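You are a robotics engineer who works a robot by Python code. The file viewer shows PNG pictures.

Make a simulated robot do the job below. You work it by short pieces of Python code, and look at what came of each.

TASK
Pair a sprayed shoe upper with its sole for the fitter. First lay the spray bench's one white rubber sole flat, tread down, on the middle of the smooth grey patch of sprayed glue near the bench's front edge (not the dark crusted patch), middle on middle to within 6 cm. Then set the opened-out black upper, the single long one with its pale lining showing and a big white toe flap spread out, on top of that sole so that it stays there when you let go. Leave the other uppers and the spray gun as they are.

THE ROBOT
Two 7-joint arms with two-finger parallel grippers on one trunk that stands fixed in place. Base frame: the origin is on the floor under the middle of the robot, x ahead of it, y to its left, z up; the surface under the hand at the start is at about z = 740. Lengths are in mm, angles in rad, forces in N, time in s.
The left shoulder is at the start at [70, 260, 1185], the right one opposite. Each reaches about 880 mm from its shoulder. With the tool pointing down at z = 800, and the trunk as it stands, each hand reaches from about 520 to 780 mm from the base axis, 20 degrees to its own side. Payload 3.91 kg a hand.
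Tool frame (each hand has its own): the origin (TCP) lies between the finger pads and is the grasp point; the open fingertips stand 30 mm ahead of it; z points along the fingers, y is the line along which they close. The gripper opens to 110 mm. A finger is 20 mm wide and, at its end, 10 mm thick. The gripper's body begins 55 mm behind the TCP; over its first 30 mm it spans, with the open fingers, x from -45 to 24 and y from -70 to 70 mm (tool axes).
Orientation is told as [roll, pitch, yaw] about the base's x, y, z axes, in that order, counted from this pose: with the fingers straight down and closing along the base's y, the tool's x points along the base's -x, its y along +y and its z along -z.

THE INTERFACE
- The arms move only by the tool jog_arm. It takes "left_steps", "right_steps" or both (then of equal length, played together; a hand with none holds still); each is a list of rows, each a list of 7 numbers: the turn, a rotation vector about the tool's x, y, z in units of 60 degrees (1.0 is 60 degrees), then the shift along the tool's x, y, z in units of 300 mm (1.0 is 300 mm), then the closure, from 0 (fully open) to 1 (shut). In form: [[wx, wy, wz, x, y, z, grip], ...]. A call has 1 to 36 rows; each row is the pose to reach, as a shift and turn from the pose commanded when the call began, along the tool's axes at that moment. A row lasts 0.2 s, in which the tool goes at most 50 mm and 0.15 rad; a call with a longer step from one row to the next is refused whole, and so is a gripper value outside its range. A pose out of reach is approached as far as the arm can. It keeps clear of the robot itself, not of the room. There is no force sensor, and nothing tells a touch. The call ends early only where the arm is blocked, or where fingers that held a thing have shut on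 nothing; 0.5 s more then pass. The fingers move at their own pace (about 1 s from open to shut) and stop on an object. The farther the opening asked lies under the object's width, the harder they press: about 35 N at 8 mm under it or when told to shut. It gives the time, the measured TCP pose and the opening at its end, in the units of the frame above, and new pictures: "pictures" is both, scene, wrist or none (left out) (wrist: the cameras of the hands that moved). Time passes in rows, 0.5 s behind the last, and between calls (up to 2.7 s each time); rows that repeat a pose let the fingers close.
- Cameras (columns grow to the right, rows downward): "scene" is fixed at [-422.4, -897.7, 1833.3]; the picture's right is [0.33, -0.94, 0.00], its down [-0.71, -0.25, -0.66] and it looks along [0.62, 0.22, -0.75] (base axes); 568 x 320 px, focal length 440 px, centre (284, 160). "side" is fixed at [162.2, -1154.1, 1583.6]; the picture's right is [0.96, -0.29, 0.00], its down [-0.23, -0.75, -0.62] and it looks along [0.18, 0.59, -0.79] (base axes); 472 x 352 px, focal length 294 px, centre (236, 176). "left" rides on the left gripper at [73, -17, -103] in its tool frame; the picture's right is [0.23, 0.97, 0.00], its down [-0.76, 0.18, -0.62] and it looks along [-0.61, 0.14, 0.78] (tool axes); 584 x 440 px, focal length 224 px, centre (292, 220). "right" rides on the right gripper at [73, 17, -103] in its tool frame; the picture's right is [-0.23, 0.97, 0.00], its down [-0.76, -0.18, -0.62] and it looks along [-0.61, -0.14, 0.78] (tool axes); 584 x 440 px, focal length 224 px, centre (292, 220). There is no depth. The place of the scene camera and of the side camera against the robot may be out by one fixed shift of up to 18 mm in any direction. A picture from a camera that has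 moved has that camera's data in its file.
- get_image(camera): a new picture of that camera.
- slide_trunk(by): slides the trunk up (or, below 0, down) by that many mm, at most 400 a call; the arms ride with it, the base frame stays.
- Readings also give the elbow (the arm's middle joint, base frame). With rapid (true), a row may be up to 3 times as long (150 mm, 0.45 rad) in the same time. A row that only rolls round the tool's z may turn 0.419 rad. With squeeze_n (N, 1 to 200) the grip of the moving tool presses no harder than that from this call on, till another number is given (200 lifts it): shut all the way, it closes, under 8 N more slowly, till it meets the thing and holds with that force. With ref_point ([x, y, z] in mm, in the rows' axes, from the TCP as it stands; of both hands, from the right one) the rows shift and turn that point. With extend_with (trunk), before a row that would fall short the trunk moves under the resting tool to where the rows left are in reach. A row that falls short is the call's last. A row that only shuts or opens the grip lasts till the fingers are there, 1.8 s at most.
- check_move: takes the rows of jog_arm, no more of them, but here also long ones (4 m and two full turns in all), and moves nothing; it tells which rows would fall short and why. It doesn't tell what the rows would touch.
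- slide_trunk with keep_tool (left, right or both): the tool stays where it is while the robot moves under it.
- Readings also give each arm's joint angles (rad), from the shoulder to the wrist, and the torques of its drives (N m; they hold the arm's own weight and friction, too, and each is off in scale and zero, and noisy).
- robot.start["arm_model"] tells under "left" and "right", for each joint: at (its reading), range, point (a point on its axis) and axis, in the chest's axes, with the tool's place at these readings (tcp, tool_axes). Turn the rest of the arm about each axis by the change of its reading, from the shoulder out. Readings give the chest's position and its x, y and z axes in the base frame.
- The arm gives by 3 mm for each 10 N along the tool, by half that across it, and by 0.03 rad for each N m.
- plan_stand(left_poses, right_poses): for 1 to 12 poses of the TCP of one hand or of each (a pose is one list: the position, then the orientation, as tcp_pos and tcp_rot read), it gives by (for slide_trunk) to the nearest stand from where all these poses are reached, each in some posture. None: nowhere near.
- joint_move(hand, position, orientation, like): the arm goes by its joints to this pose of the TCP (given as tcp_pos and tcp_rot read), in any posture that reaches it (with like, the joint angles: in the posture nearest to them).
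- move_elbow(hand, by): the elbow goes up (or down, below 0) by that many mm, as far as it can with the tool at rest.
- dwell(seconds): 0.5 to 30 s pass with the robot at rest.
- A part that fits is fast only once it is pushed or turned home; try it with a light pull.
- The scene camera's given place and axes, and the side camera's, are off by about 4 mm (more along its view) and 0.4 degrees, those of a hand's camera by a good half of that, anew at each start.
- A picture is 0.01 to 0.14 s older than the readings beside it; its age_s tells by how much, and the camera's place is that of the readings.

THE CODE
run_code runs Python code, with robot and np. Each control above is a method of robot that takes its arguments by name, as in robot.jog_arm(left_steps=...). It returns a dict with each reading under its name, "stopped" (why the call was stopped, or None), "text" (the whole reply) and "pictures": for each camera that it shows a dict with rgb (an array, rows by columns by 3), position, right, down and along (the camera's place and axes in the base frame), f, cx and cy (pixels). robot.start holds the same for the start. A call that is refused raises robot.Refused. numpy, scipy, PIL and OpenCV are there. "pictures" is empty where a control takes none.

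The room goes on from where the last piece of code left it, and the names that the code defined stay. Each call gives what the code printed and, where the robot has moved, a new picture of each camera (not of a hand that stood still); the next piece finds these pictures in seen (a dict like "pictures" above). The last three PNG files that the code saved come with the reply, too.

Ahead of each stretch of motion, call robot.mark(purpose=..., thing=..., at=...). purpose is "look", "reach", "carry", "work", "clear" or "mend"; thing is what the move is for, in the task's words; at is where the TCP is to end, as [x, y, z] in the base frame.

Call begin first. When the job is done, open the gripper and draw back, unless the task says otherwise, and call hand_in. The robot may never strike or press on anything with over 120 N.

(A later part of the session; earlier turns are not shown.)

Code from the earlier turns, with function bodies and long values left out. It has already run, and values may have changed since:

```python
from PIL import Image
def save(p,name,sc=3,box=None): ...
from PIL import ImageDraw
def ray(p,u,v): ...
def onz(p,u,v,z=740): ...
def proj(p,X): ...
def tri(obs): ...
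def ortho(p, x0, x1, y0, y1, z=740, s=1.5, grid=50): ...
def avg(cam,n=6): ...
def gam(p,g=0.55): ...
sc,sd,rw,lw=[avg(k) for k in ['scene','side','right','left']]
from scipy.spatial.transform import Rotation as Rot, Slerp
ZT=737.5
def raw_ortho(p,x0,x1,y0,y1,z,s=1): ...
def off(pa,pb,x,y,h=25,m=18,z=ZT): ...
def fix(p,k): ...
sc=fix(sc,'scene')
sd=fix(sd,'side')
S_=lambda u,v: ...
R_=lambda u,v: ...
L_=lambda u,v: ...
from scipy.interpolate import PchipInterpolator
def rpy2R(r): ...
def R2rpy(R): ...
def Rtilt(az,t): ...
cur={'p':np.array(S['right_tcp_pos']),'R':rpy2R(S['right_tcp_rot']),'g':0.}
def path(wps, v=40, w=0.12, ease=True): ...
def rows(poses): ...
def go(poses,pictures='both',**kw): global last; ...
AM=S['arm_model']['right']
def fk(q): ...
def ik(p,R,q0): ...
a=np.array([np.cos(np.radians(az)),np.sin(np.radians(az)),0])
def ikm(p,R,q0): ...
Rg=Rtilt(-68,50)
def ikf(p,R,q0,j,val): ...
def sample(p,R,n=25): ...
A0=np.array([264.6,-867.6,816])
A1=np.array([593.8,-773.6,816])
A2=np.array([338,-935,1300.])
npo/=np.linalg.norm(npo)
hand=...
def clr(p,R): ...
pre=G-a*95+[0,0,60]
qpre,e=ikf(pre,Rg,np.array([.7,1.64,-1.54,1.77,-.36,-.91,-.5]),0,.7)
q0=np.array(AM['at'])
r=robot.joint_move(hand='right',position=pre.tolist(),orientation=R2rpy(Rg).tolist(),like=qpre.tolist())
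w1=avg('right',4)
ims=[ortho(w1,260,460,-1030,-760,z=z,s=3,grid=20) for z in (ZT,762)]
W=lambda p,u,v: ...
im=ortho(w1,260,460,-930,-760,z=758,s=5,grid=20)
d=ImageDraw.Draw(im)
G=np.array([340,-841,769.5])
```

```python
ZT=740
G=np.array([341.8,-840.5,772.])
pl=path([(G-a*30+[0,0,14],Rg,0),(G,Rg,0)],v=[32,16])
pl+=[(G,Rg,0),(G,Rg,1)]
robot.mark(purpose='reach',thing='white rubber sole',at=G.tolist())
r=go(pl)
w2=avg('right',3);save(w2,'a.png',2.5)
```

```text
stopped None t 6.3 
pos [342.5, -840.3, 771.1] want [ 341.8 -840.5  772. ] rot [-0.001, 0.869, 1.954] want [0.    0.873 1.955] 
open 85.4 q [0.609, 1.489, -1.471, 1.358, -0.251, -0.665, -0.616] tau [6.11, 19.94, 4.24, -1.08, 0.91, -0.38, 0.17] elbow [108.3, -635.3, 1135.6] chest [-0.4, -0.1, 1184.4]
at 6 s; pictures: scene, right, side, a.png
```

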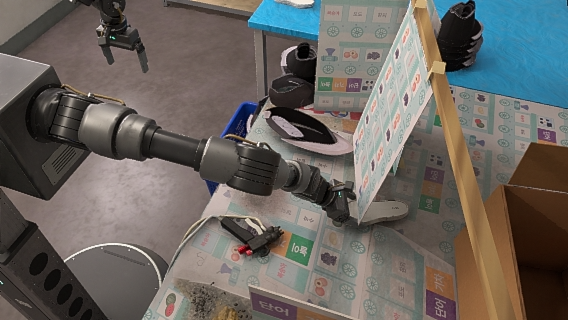

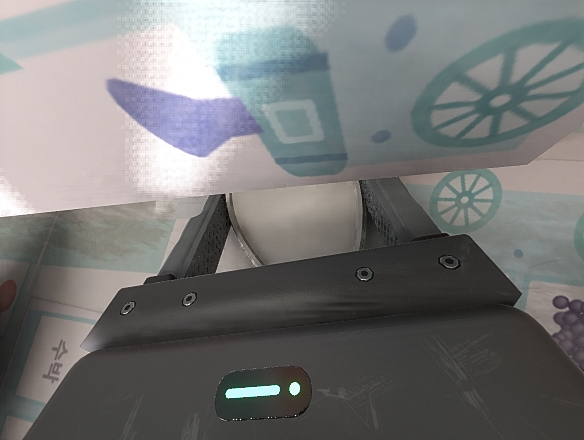

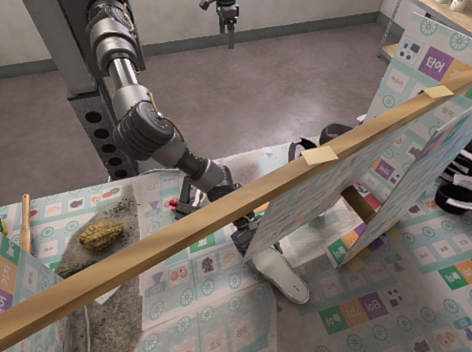

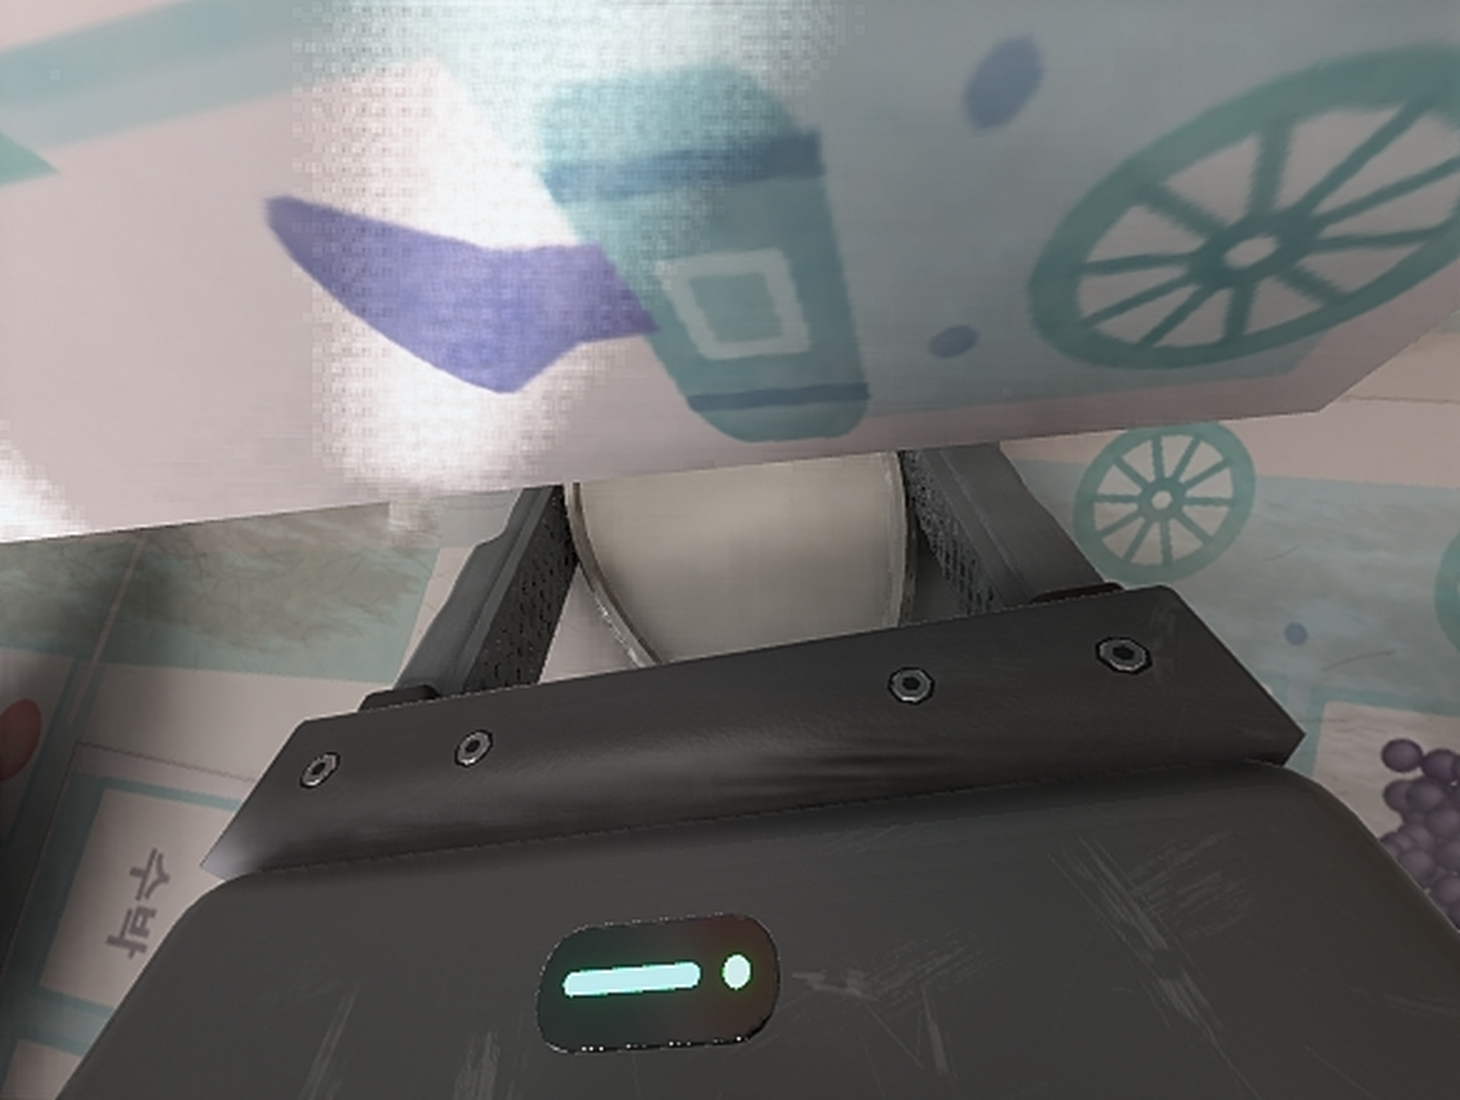

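```python
Rp=Rtilt(-65,50);ap=Rtilt(-65,0)[:,0]
Pp=np.array([354,-536,772.5])-ap*59.5
pl=path([(G+[-2,22,18],Rg,1),(np.array([342,-665,798]),Rg,1),(Pp+[3,-22,22],Rp,1),(Pp,Rp,1)],v=[18,36,36,12])
ck=robot.check_move(right_steps=rows(pl))['text'];print(len(pl),ck)
if ck.startswith('every'):
    robot.mark(purpose='carry',thing='white rubber sole',at=Pp.tolist())
    r=go(pl)
    w3=avg('right',4);save(gam(w3,.7),'a.png',2.5)
    sc3=fix(avg('scene'),'scene');save(gam(sc3,.7),'b.png',5,(150,70,400,260))
```

```text
14 every row is in reach
stopped None t 11.8 
pos [328.6, -482.7, 771.7] want [ 328.9 -482.1  772.5] rot [0.0, 0.876, 2.011] want [0.    0.873 2.007] 
open 85.4 q [-0.225, 0.869, -0.284, 2.229, -0.668, -1.826, -0.784] tau [3.41, 12.02, 4.42, 5.36, 0.79, -0.48, 0.15] elbow [45.6, -546.2, 935.7] chest [-0.5, -0.1, 1184.9]
at 12 s; pictures: scene, right, side, a.png, b.png
```

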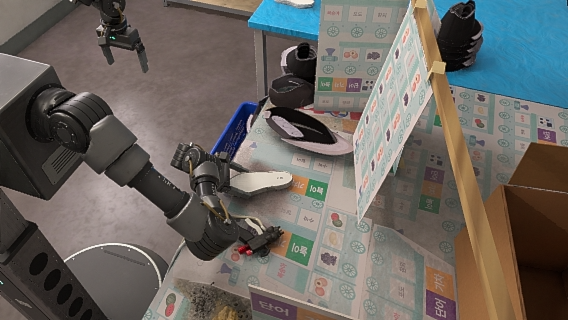

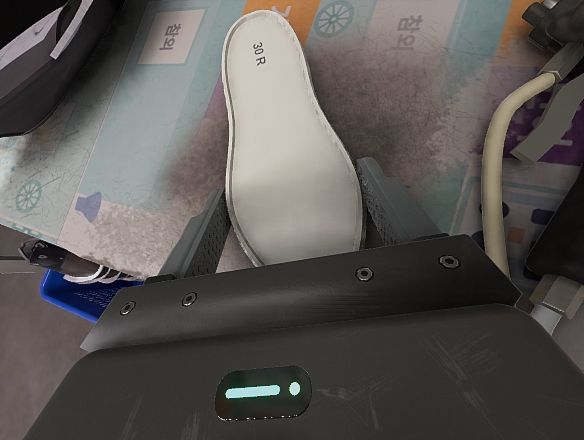

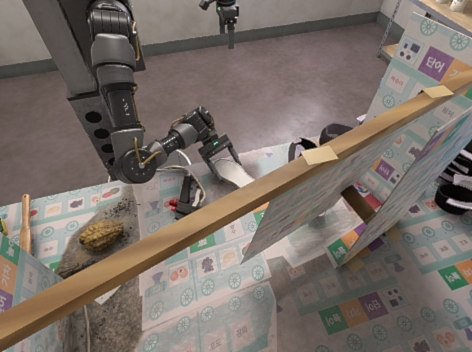

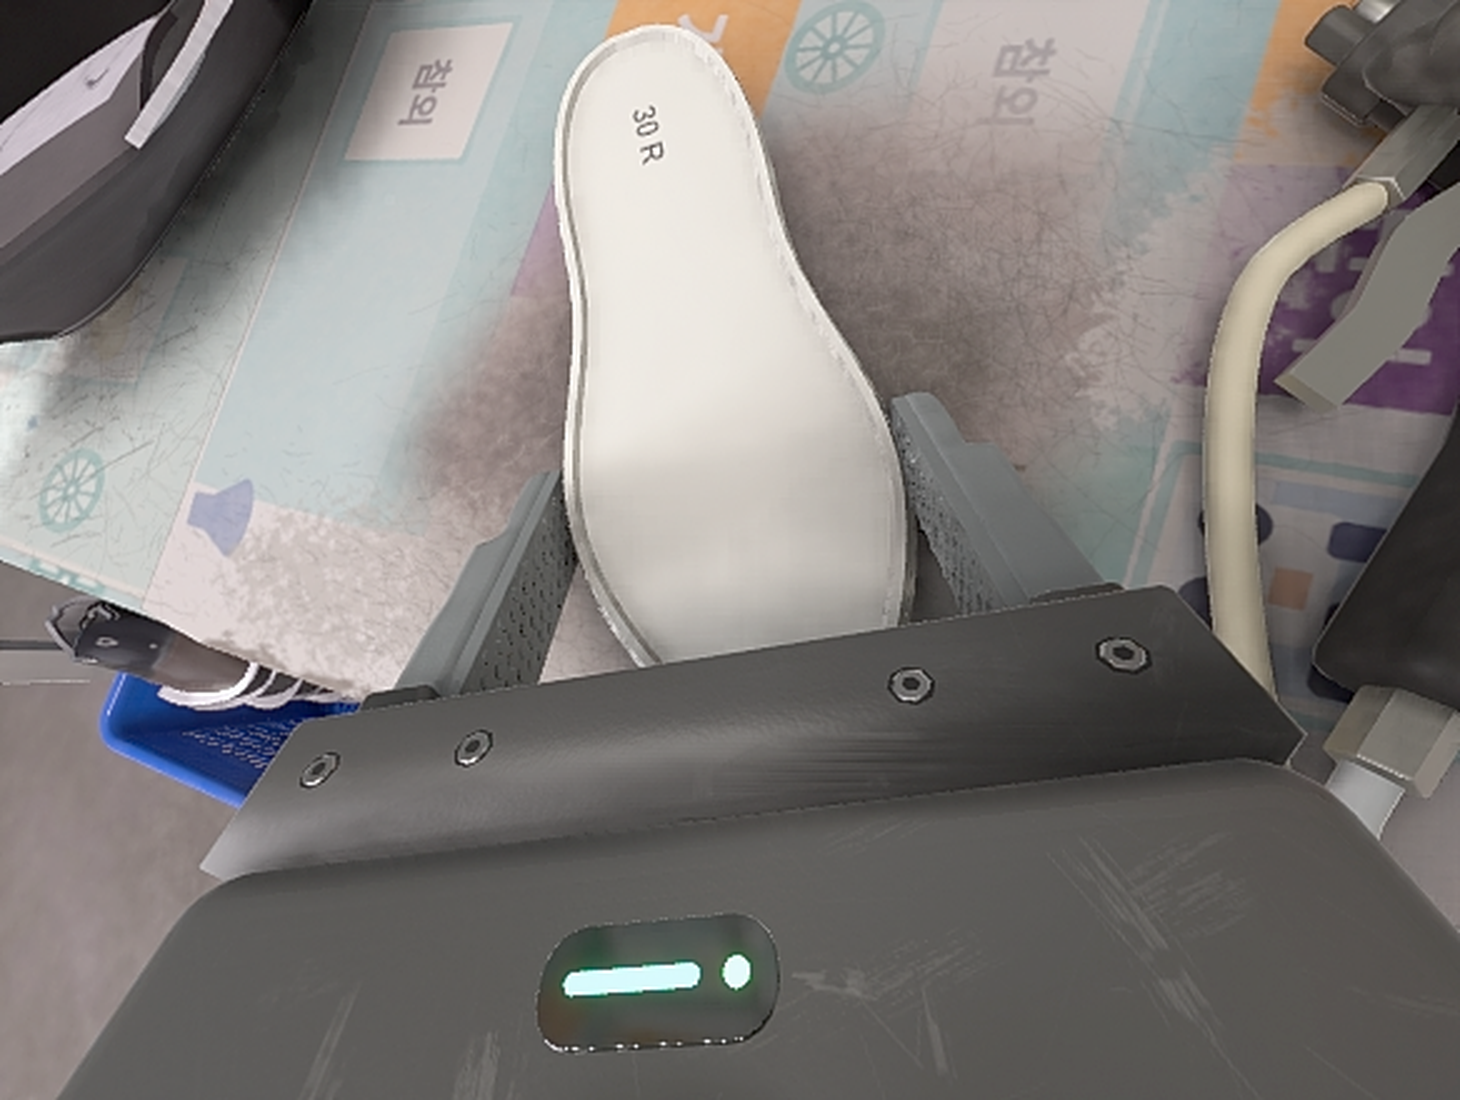

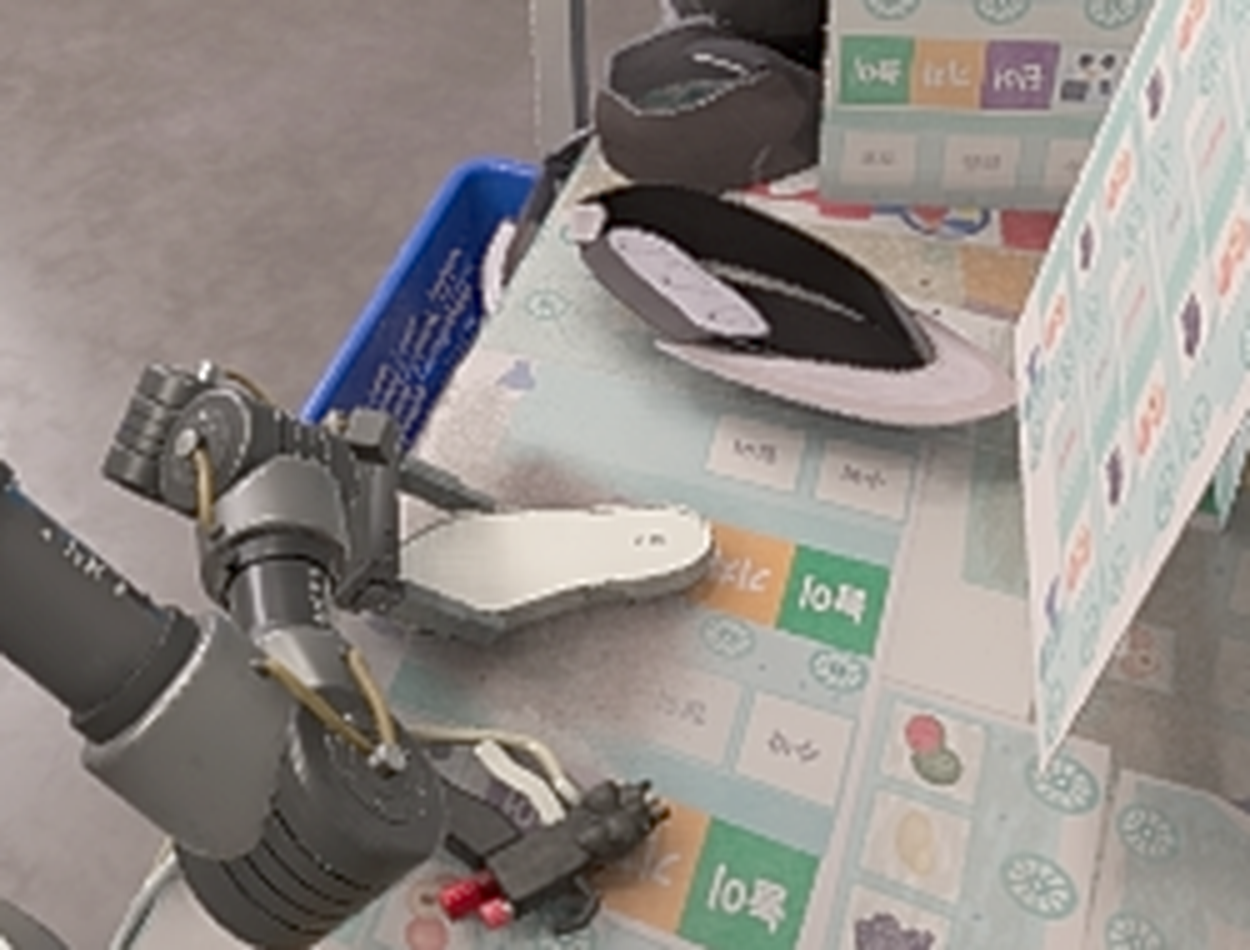

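```python
ims=[ortho(p,220,500,-680,-400,z=z,s=2,grid=20) for p,z in ((w3,740),(w3,762),(sc3,762))]
Image.fromarray(np.hstack([np.array(i) for i in ims])).save('a.png')
def G_(p,g=.5):
    q=dict(p);q['rgb']=gam(p,g);return q
ims=[ortho(G_(p),490,720,-810,-420,z=785,s=2,grid=20) for p in (sc3,rw,w1,w3)]
Image.fromarray(np.hstack([np.array(i) for i in ims])).save('b.png')
i1=Image.fromarray(gam(w3,.45)).crop((0,0,150,170)).resize((900,1020),Image.LANCZOS)
i2=Image.fromarray(gam(w1,.45)).crop((0,130,100,385)).resize((400,1020),Image.LANCZOS)
Image.fromarray(np.hstack([np.array(i1),np.array(i2)])).save('c.png')
print('flap tip',tri([S_(290,592),R_(822,133),W(w3,128,137)]))
print('dot1',tri([S_(411,530),R_(795,268),W(w3,100,80)]))
print('lamp',tri([W(w3,222,514),W(rw,781,385),(lw,53,81)]),tri([W(w3,72,490),W(rw,810,470),(lw,75.4,128.6)]))
print('mark',tri([W(w3,648,133),(sc3,150+651/5,70+540/5)]))
```

```text
flap tip (array([ 529.3, -548.5,  788.2]), [3.1, 0.7, 3.4])
dot1 (array([ 573.3, -573.4,  780.5]), [2.4, 0.9, 1.7])
lamp (array([ 512.7, -450. ,  739.4]), [1.8, 3.0, 2.1]) (array([ 583.3, -441.2,  739.5]), [1.2, 1.6, 1.0])
mark (array([ 392. , -595.2,  759. ]), [0.2, 0.2])
at 12 s; pictures: a.png, b.png, c.png
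```

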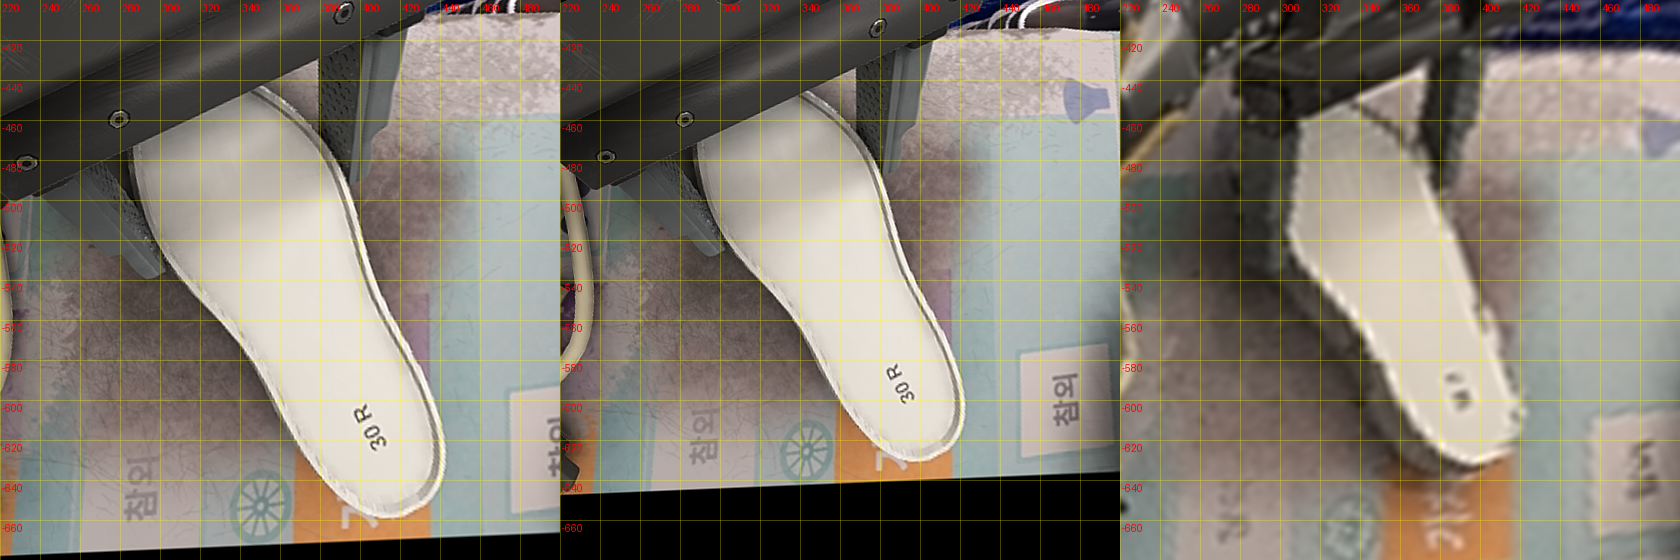

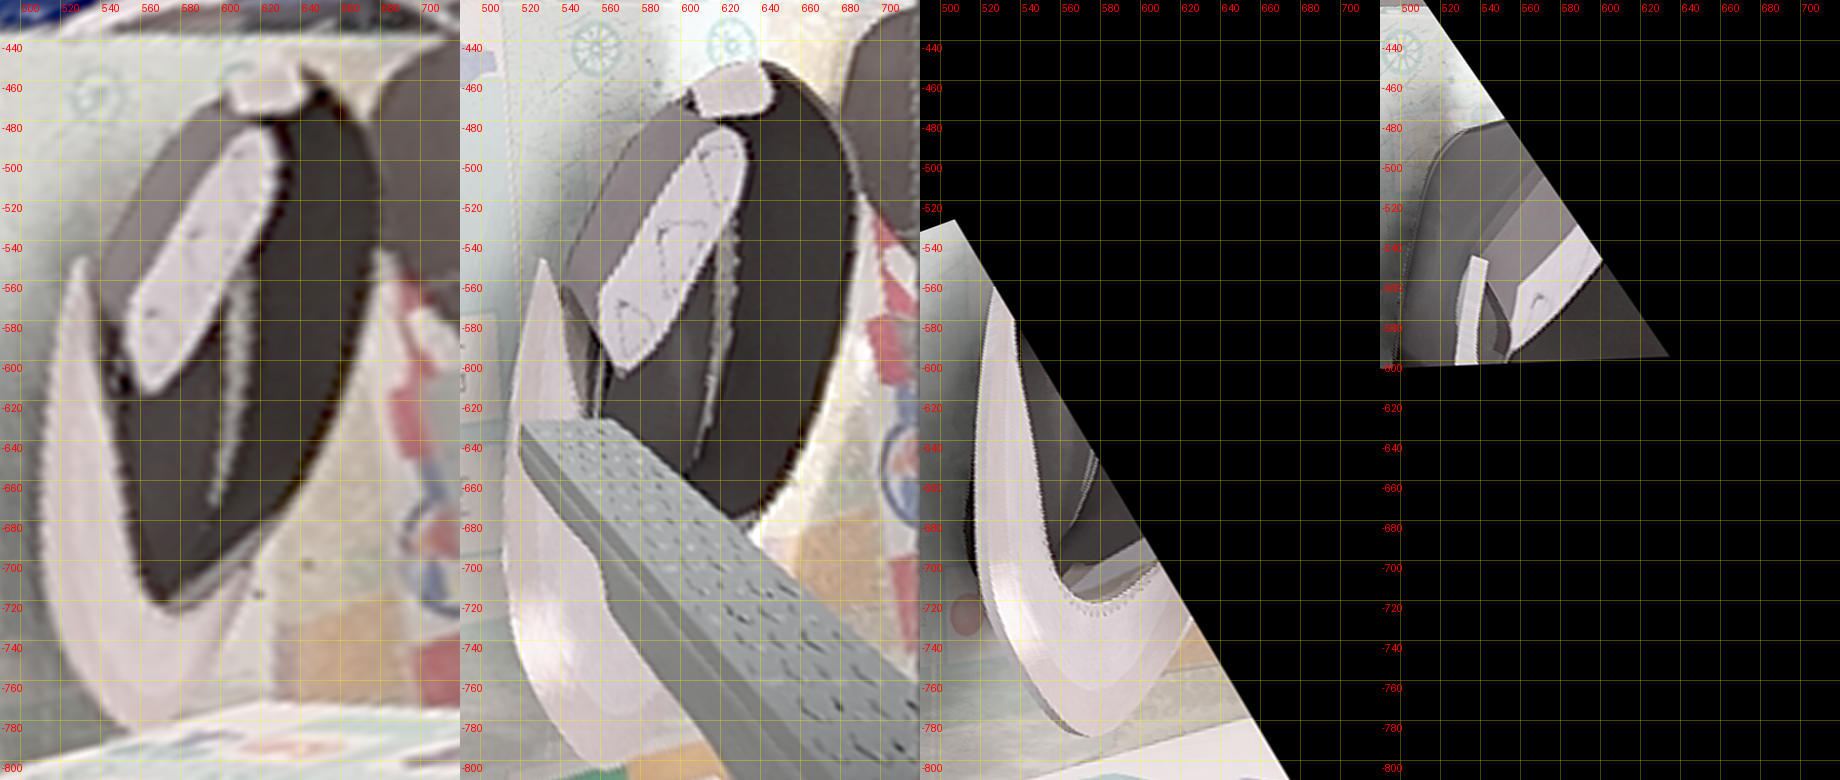

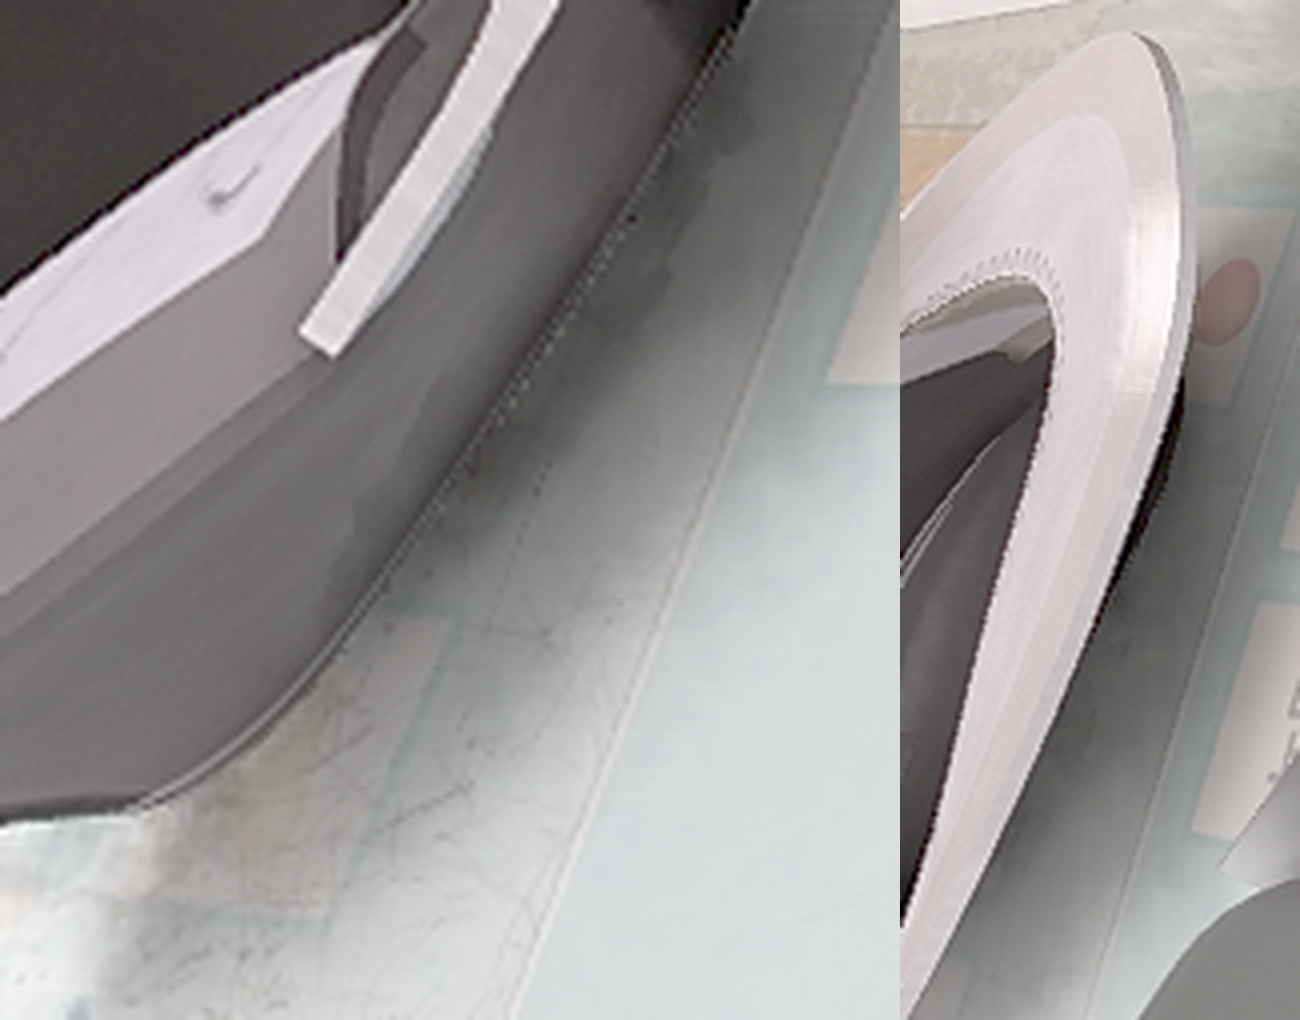

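```python
CH=np.array(last['chest position'])
Pl=Pp+[8,-6,62];Rl=Rtilt(-65,47)
pl=[(Pp,Rp,0)]
g0=cur['g'];cur['g']=0;pl+=path([(Pl,Rl,0)],v=28);cur['g']=g0
print(len(pl),robot.check_move(right_steps=rows(pl))['text'])
ql,e=ik(Pl,Rl,np.array(last['right_joint angles']));print(ql.round(2),e)
def lean(R,azl,deg):
    ax=np.array([np.sin(np.radians(azl)),-np.cos(np.radians(azl)),0]);return Rot.from_rotvec(ax*np.radians(deg)).as_matrix()@R
for P2,R2 in [(np.array([570,-550,875.]),lean(Rtilt(-112,10),-22,12)),(np.array([575,-545,875.]),lean(Rtilt(-115,5),-25,5)),(np.array([580,-540,795.]),Rtilt(-123,0))]:
    print(R2[:,2].round(2))
    for j1 in (1.2,1.4,1.6,1.8):
        q,e=ikf(P2,R2,np.array([1.5,.9,-2.1,1.3,-.9,0,.6]),0,j1);print(q.round(2),round(e,1),fk(q)[2][3].round())
P2,R2=np.array([570,-550,875.]),lean(Rtilt(-112,10),-22,12)
q2,e=ikf(P2,R2,np.array([1.5,.9,-2.1,1.3,-.9,0,.6]),0,1.7)
for s in np.linspace(0,1,11):
    p,R,pts=fk(ql*(1-s)+q2*s);print(p.round(),R[:,2].round(2),pts[3].round(),clr(p,R))
```

```text
5 every row is in reach
[-0.29  0.78 -0.04  2.38 -0.31 -1.88 -1.35] 0.09754528850410467
[ 0.12 -0.24 -0.96]
[ 1.26  0.97 -1.25  1.25 -1.46 -0.45  0.61] 20.9 [ 299. -556. 1123.]
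[ 1.41  0.95 -1.46  1.24 -1.46 -0.35  0.67] 2.1 [ 312. -550. 1149.]
[ 1.6   0.94 -1.83  1.29 -1.31 -0.19  0.76] 0.0 [ 318. -547. 1184.]
[ 1.8   0.88 -2.25  1.35 -1.11 -0.02  0.88] 0.0 [ 327. -535. 1225.]
[ 0.04 -0.12 -0.99]
[ 1.3   0.93 -1.29  1.1  -1.46 -0.29  0.56] 29.3 [ 312. -546. 1128.]
[ 1.44  0.9  -1.5   1.06 -1.46 -0.18  0.59] 8.8 [ 327. -537. 1153.]
[ 1.6   0.88 -1.84  1.1  -1.35  0.    0.68] 0.0 [ 334. -532. 1185.]
[ 1.8   0.82 -2.31  1.2  -1.1   0.22  0.85] 0.0 [ 342. -520. 1228.]
[-0. -0. -1.]
[ 1.21  0.74 -1.12  0.62 -1.46 -0.31  0.37] 1.6 [ 352. -495. 1092.]
[ 1.4   0.77 -1.77  0.79 -1.25  0.13  0.63] 0.0 [ 357. -501. 1129.]
[ 1.6   0.73 -2.35  0.97 -0.92  0.42  0.95] 0.0 [ 366. -497. 1172.]
[ 1.71  0.73 -2.56  1.11 -0.75  0.44  1.1 ] 12.6 [ 363. -500. 1201.]
[ 337. -488.  834.] [ 0.31 -0.66 -0.68] [  21. -525.  918.] (302.8, 66.7)
[ 407. -442.  816.] [ 0.48 -0.54 -0.69] [  74. -525.  913.] (354.2, 36.2)
[ 466. -395.  804.] [ 0.61 -0.39 -0.69] [ 125. -524.  918.] (382.5, 14.2)
[ 510. -354.  793.] [ 0.67 -0.25 -0.7 ] [ 174. -524.  934.] (387.4, -2.6)
[ 541. -326.  784.] [ 0.67 -0.12 -0.73] [ 218. -525.  958.] (383.9, -15.9)
[ 563. -318.  775.] [ 0.63 -0.05 -0.77] [ 256. -526.  989.] (371.2, -25.4)
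[ 578. -332.  771.] [ 0.56 -0.03 -0.83] [ 286. -528. 1027.] (347.6, -28.0)
[ 588. -368.  776.] [ 0.46 -0.05 -0.88] [ 309. -531. 1068.] (314.8, -19.5)
[ 591. -421.  795.] [ 0.36 -0.11 -0.93] [ 322. -534. 1113.] (277.4, 3.3)
[ 586. -484.  828.] [ 0.24 -0.19 -0.95] [ 326. -538. 1159.] (235.6, 40.9)
[ 570. -550.  875.] [ 0.12 -0.24 -0.96] [ 322. -543. 1204.] (172.3, 90.9)
at 12 s; pictures: scene, side
```

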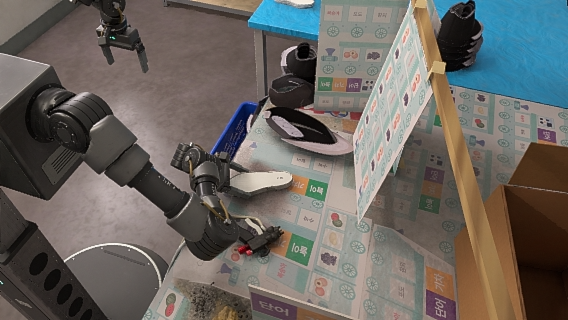

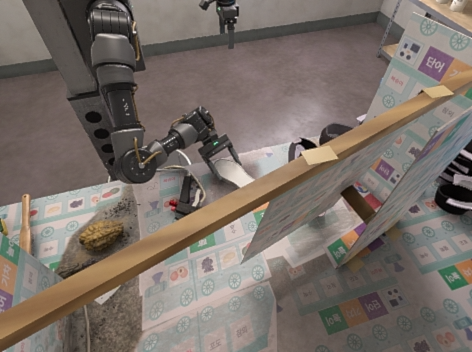

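```python
def rel(wps,**k):
    g0=cur['g'];cur['g']=0;pl=[(Pp,Rp,0)]+path(wps,**k);cur['g']=g0;return pl
cands={
'A':[(Pp+[10,-8,50],Rp,0),(np.array([470,-540,880]),lean(Rtilt(-85,20),-25,28),0),(P2,R2,0)],
'B':[(Pp+[10,-8,50],Rp,0),(np.array([470,-560,880]),lean(Rtilt(-85,25),-25,30),0),(P2,lean(Rtilt(-112,15),-22,25),0)],
'C':[(Pp+[10,-8,50],Rp,0),(np.array([470,-560,880]),lean(Rtilt(-85,25),-25,30),0),(P2,lean(Rtilt(-112,15),-22,25),0),(np.array([580,-540,795.]),lean(Rtilt(-123,10),-33,10),0)],
'D':[(Pp+[10,-8,50],Rp,0),(np.array([470,-560,880]),lean(Rtilt(-85,25),-25,30),0),(P2,lean(Rtilt(-112,15),-22,25),0),(np.array([580,-540,795.]),lean(Rtilt(-123,10),-33,20),0)],
}
for k,w in cands.items():
    pl=rel(w);print(k,len(pl),robot.check_move(right_steps=rows(pl))['text'])
```

```text
A 13 every row is in reach
B 13 every row is in reach
C 15 every row is in reach
D 15 every row is in reach
at 12 s; pictures: scene, side
```

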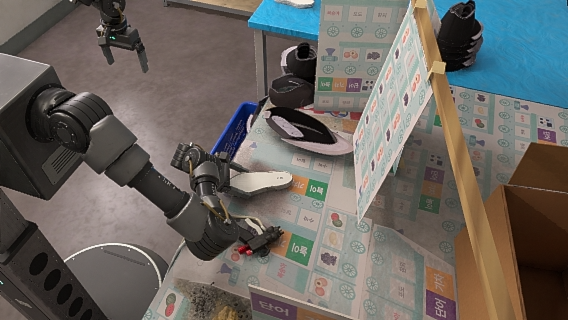

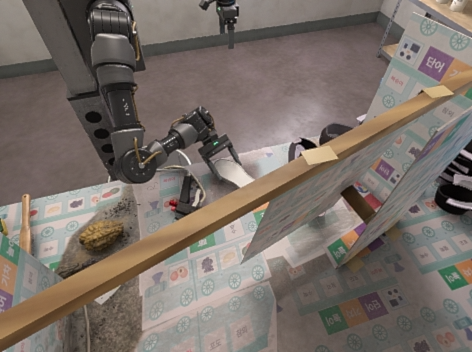

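```python
robot.mark(purpose='clear',thing='white rubber sole',at=Pp.tolist())
r=go([(Pp,Rp,0)],pictures='none')
pl=path(cands['A'],v=[25,36,36])
ck=robot.check_move(right_steps=rows(pl))['text'];print(len(pl),ck)
if ck.startswith('every') and r['right_opening']>105:
    robot.mark(purpose='reach',thing='opened-out black upper',at=P2.tolist())
    r=go(pl)
    w4=avg('right',5);save(gam(w4,.55),'a.png',2.5)
```

```text
stopped None t 12.6 
pos [329.5, -481.1, 772.7] want [ 328.9 -482.1  772.5] rot [0.0, 0.876, 2.011] want [0.    0.873 2.007] 
open 110.2 q [-0.227, 0.867, -0.281, 2.232, -0.665, -1.829, -0.791] tau [4.23, 13.66, 4.13, 5.98, 0.59, -0.43, 0.17] elbow [43.6, -544.4, 933.4] chest [-0.4, 0.1, 1184.9]
13 every row is in reach
stopped None t 15.7 
pos [570.8, -550.2, 874.5] want [ 570. -550.  875.] rot [-0.206, 0.172, 1.153] want [-0.213  0.171  1.15 ] 
open 110.2 q [0.588, 0.403, 0.229, 1.478, 0.059, -1.948, -1.623] tau [17.75, 9.57, 0.18, 6.97, 0.28, 0.42, 0.1] elbow [288.5, -413.1, 913.3] chest [-0.5, 0.1, 1184.9]
at 16 s; pictures: scene, right, side, a.png
```

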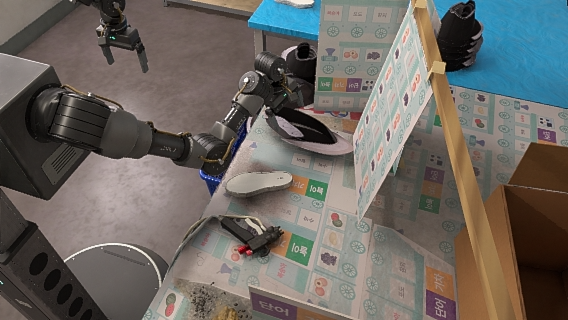

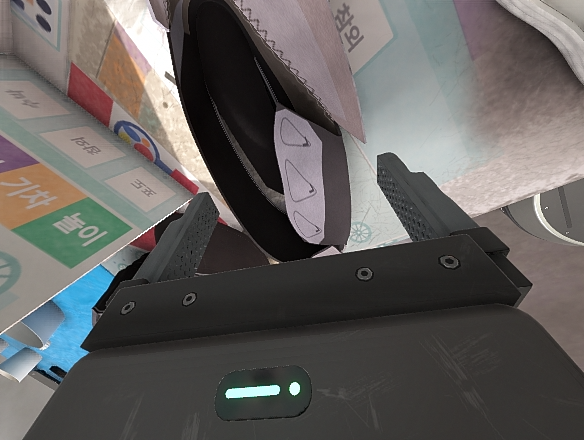

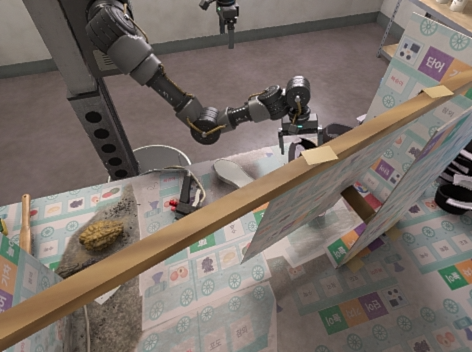

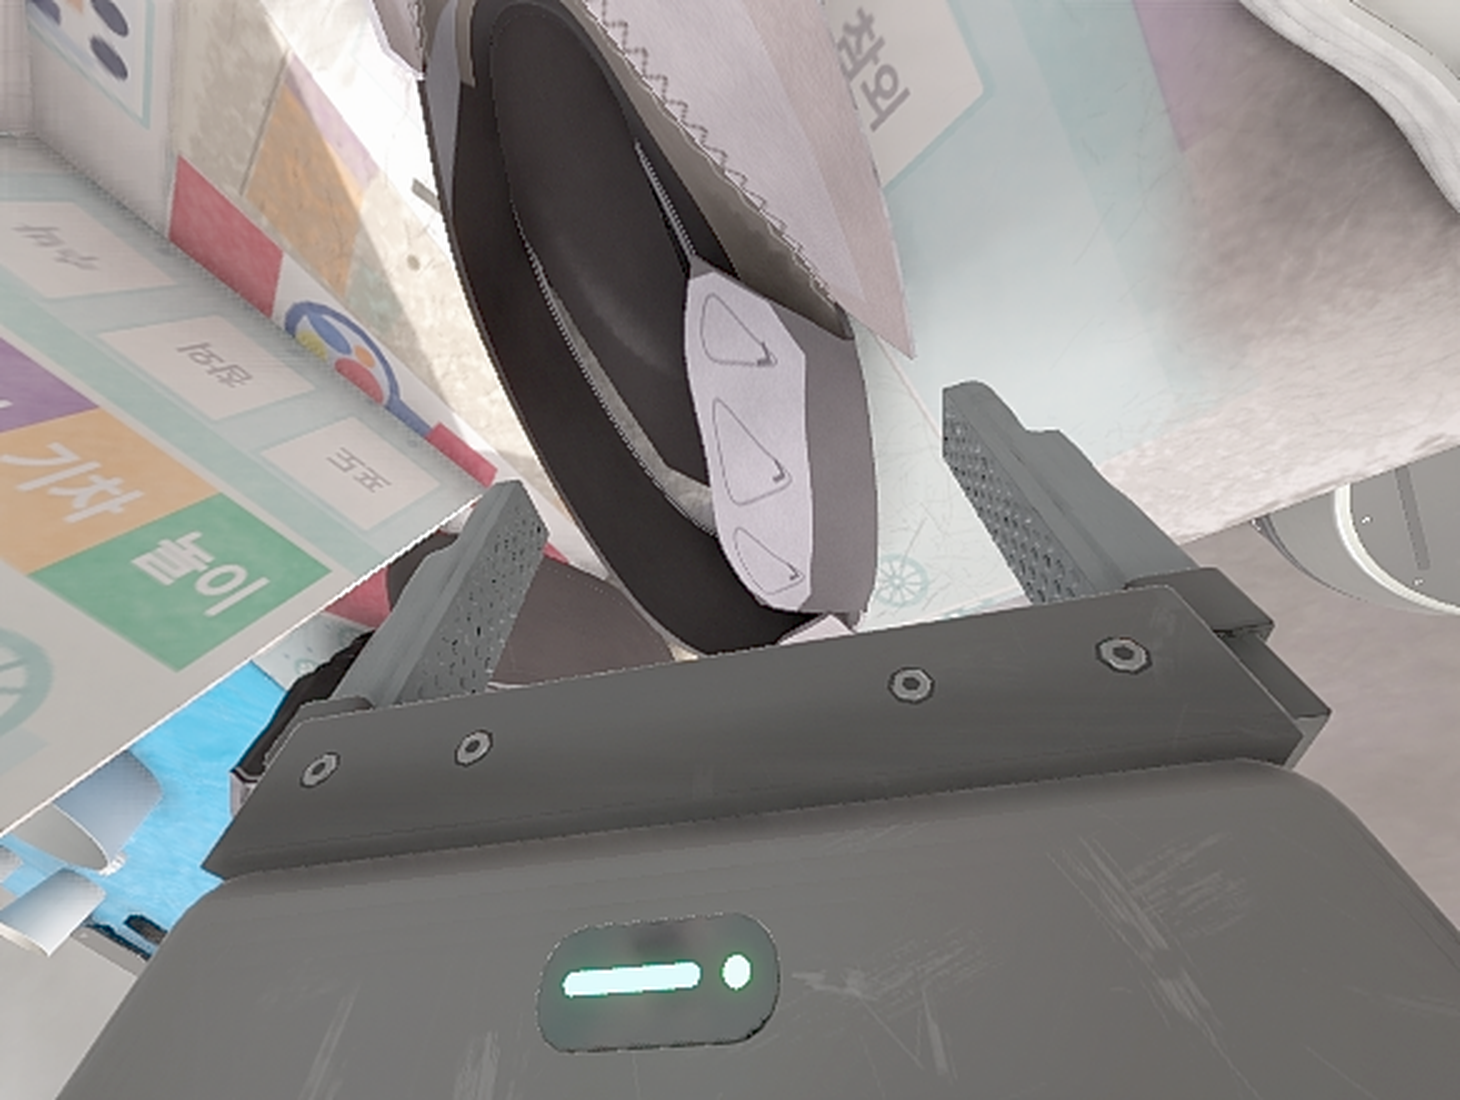

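```python
X=lambda u,v:W(w4,u,v)
print('flap tip',tri([X(914,357),R_(822,133),(w3,300/6,332/6)]))
print('dot1',tri([X(768,358),R_(795,268),(w3,218/6,198/6)]))
print('dot2',tri([X(781,477),R_(932,298)]))
print('dot3',tri([X(796,574),R_(1075,327),L_(135,415)]))
print('lining tip',tri([X(692,275),R_(688,290)]))
print('lining corner',tri([X(804,355),R_(800,232),(w3,258/6,243/6)]))
print('grey corner',tri([X(853,338),R_(792,175)]))
print('tab corner',tri([X(833,615),R_(1135,315),L_(192,427)]))
print('wheel',tri([X(899,580),W(rw,810,470),W(w3,72,490)]))
# curves: intersect rays of w4 with the ray fan of another camera
def curve3(pa,ua,pb,ub):
    ub=np.array(ub,float);t=np.linspace(0,len(ub)-1,400);ub=PchipInterpolator(np.arange(len(ub)),ub)(t)
    for u in ua:
        zs=np.arange(735,825,.5);Q=np.array([onz(pa,*u,z) for z in zs]);uv=proj(pb,Q)
        d=np.linalg.norm(uv[:,None]-ub[None],axis=2).min(1);i=d.argmin();print('  ',Q[i].round(),round(d[i],1))
print('far rim');curve3(w4,np.array([(445,230),(470,320),(505,410),(550,495),(600,575),(660,635)])/2.5,rw,[R_(*u)[1:] for u in [(525,475),(600,503),(700,520),(850,528),(1000,523),(1100,505),(1180,465),(1235,400)]])
print('floor far edge');curve3(w4,np.array([(530,260),(570,345),(620,435),(665,495)])/2.5,rw,[R_(*u)[1:] for u in [(570,402),(680,413),(800,412),(900,402),(985,385)]])
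print('near rim');curve3(w4,np.array([(860,360),(872,430),(878,500),(876,570)])/2.5,rw,[R_(*u)[1:] for u in [(792,173),(900,180),(1000,203),(1090,237),(1150,272)]])
print('lining inner');curve3(w4,np.array([(685,330),(692,400),(706,470),(718,540),(745,585)])/2.5,rw,[R_(*u)[1:] for u in [(690,297),(780,337),(900,362),(1000,383),(1080,386),(1125,355)]])
save(gam(w4,.4),'a.png',4.2,(135,0,385,280))
ims=[ortho(G_(w4,.45),490,720,-760,-420,z=z,s=3,grid=20) for z in (745,788)]
Image.fromarray(np.hstack([np.array(i) for i in ims])).save('b.png')
ims=[ortho(G_(p,.45),490,720,-760,-420,z=742,s=2.4,grid=20) for p in (w3,w1,lw)]
Image.fromarray(np.hstack([np.array(i) for i in ims])).save('c.png')
```

```text
flap tip (array([ 525.8, -545.1,  793.3]), [0.2, 1.4, 1.3])
dot1 (array([ 568.3, -569. ,  786.5]), [1.2, 2.0, 1.4])
dot2 (array([ 582.9, -532.3,  796.6]), [0.4, 0.4])
dot3 (array([ 600.9, -493.7,  794.9]), [0.9, 2.4, 2.6])
lining tip (array([ 575.1, -606.1,  780.7]), [0.9, 0.9])
lining corner (array([ 557.1, -563.2,  786.5]), [1.1, 2.0, 1.6])
grey corner (array([ 538.9, -559.8,  789.2]), [0.4, 0.4])
tab corner (array([ 594.7, -474.8,  803. ]), [1.1, 2.4, 1.8])
wheel (array([ 582.3, -441.1,  741.1]), [0.6, 1.7, 1.2])
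far rim
   [ 633. -662.  799.] 0.0
   [ 649. -639.  798.] 0.1
   [ 668. -610.  790.] 0.1
   [ 680. -572.  788.] 0.1
   [ 695. -527.  780.] 0.0
   [ 668. -497.  804.] 0.6
floor far edge
   [ 637. -650.  756.] 0.1
   [ 646. -617.  755.] 0.0
   [ 655. -574.  752.] 0.0
   [ 655. -539.  752.] 0.0
near rim
   [ 541. -552.  788.] 0.1
   [ 549. -529.  788.] 0.1
   [ 558. -506.  793.] 0.1
   [ 571. -483.  800.] 0.1
lining inner
   [ 587. -593.  786.] 0.0
   [ 599. -572.  788.] 0.0
   [ 610. -547.  790.] 0.1
   [ 623. -520.  791.] 0.1
   [ 638. -486.  770.] 0.0
at 16 s; pictures: a.png, b.png, c.png
```

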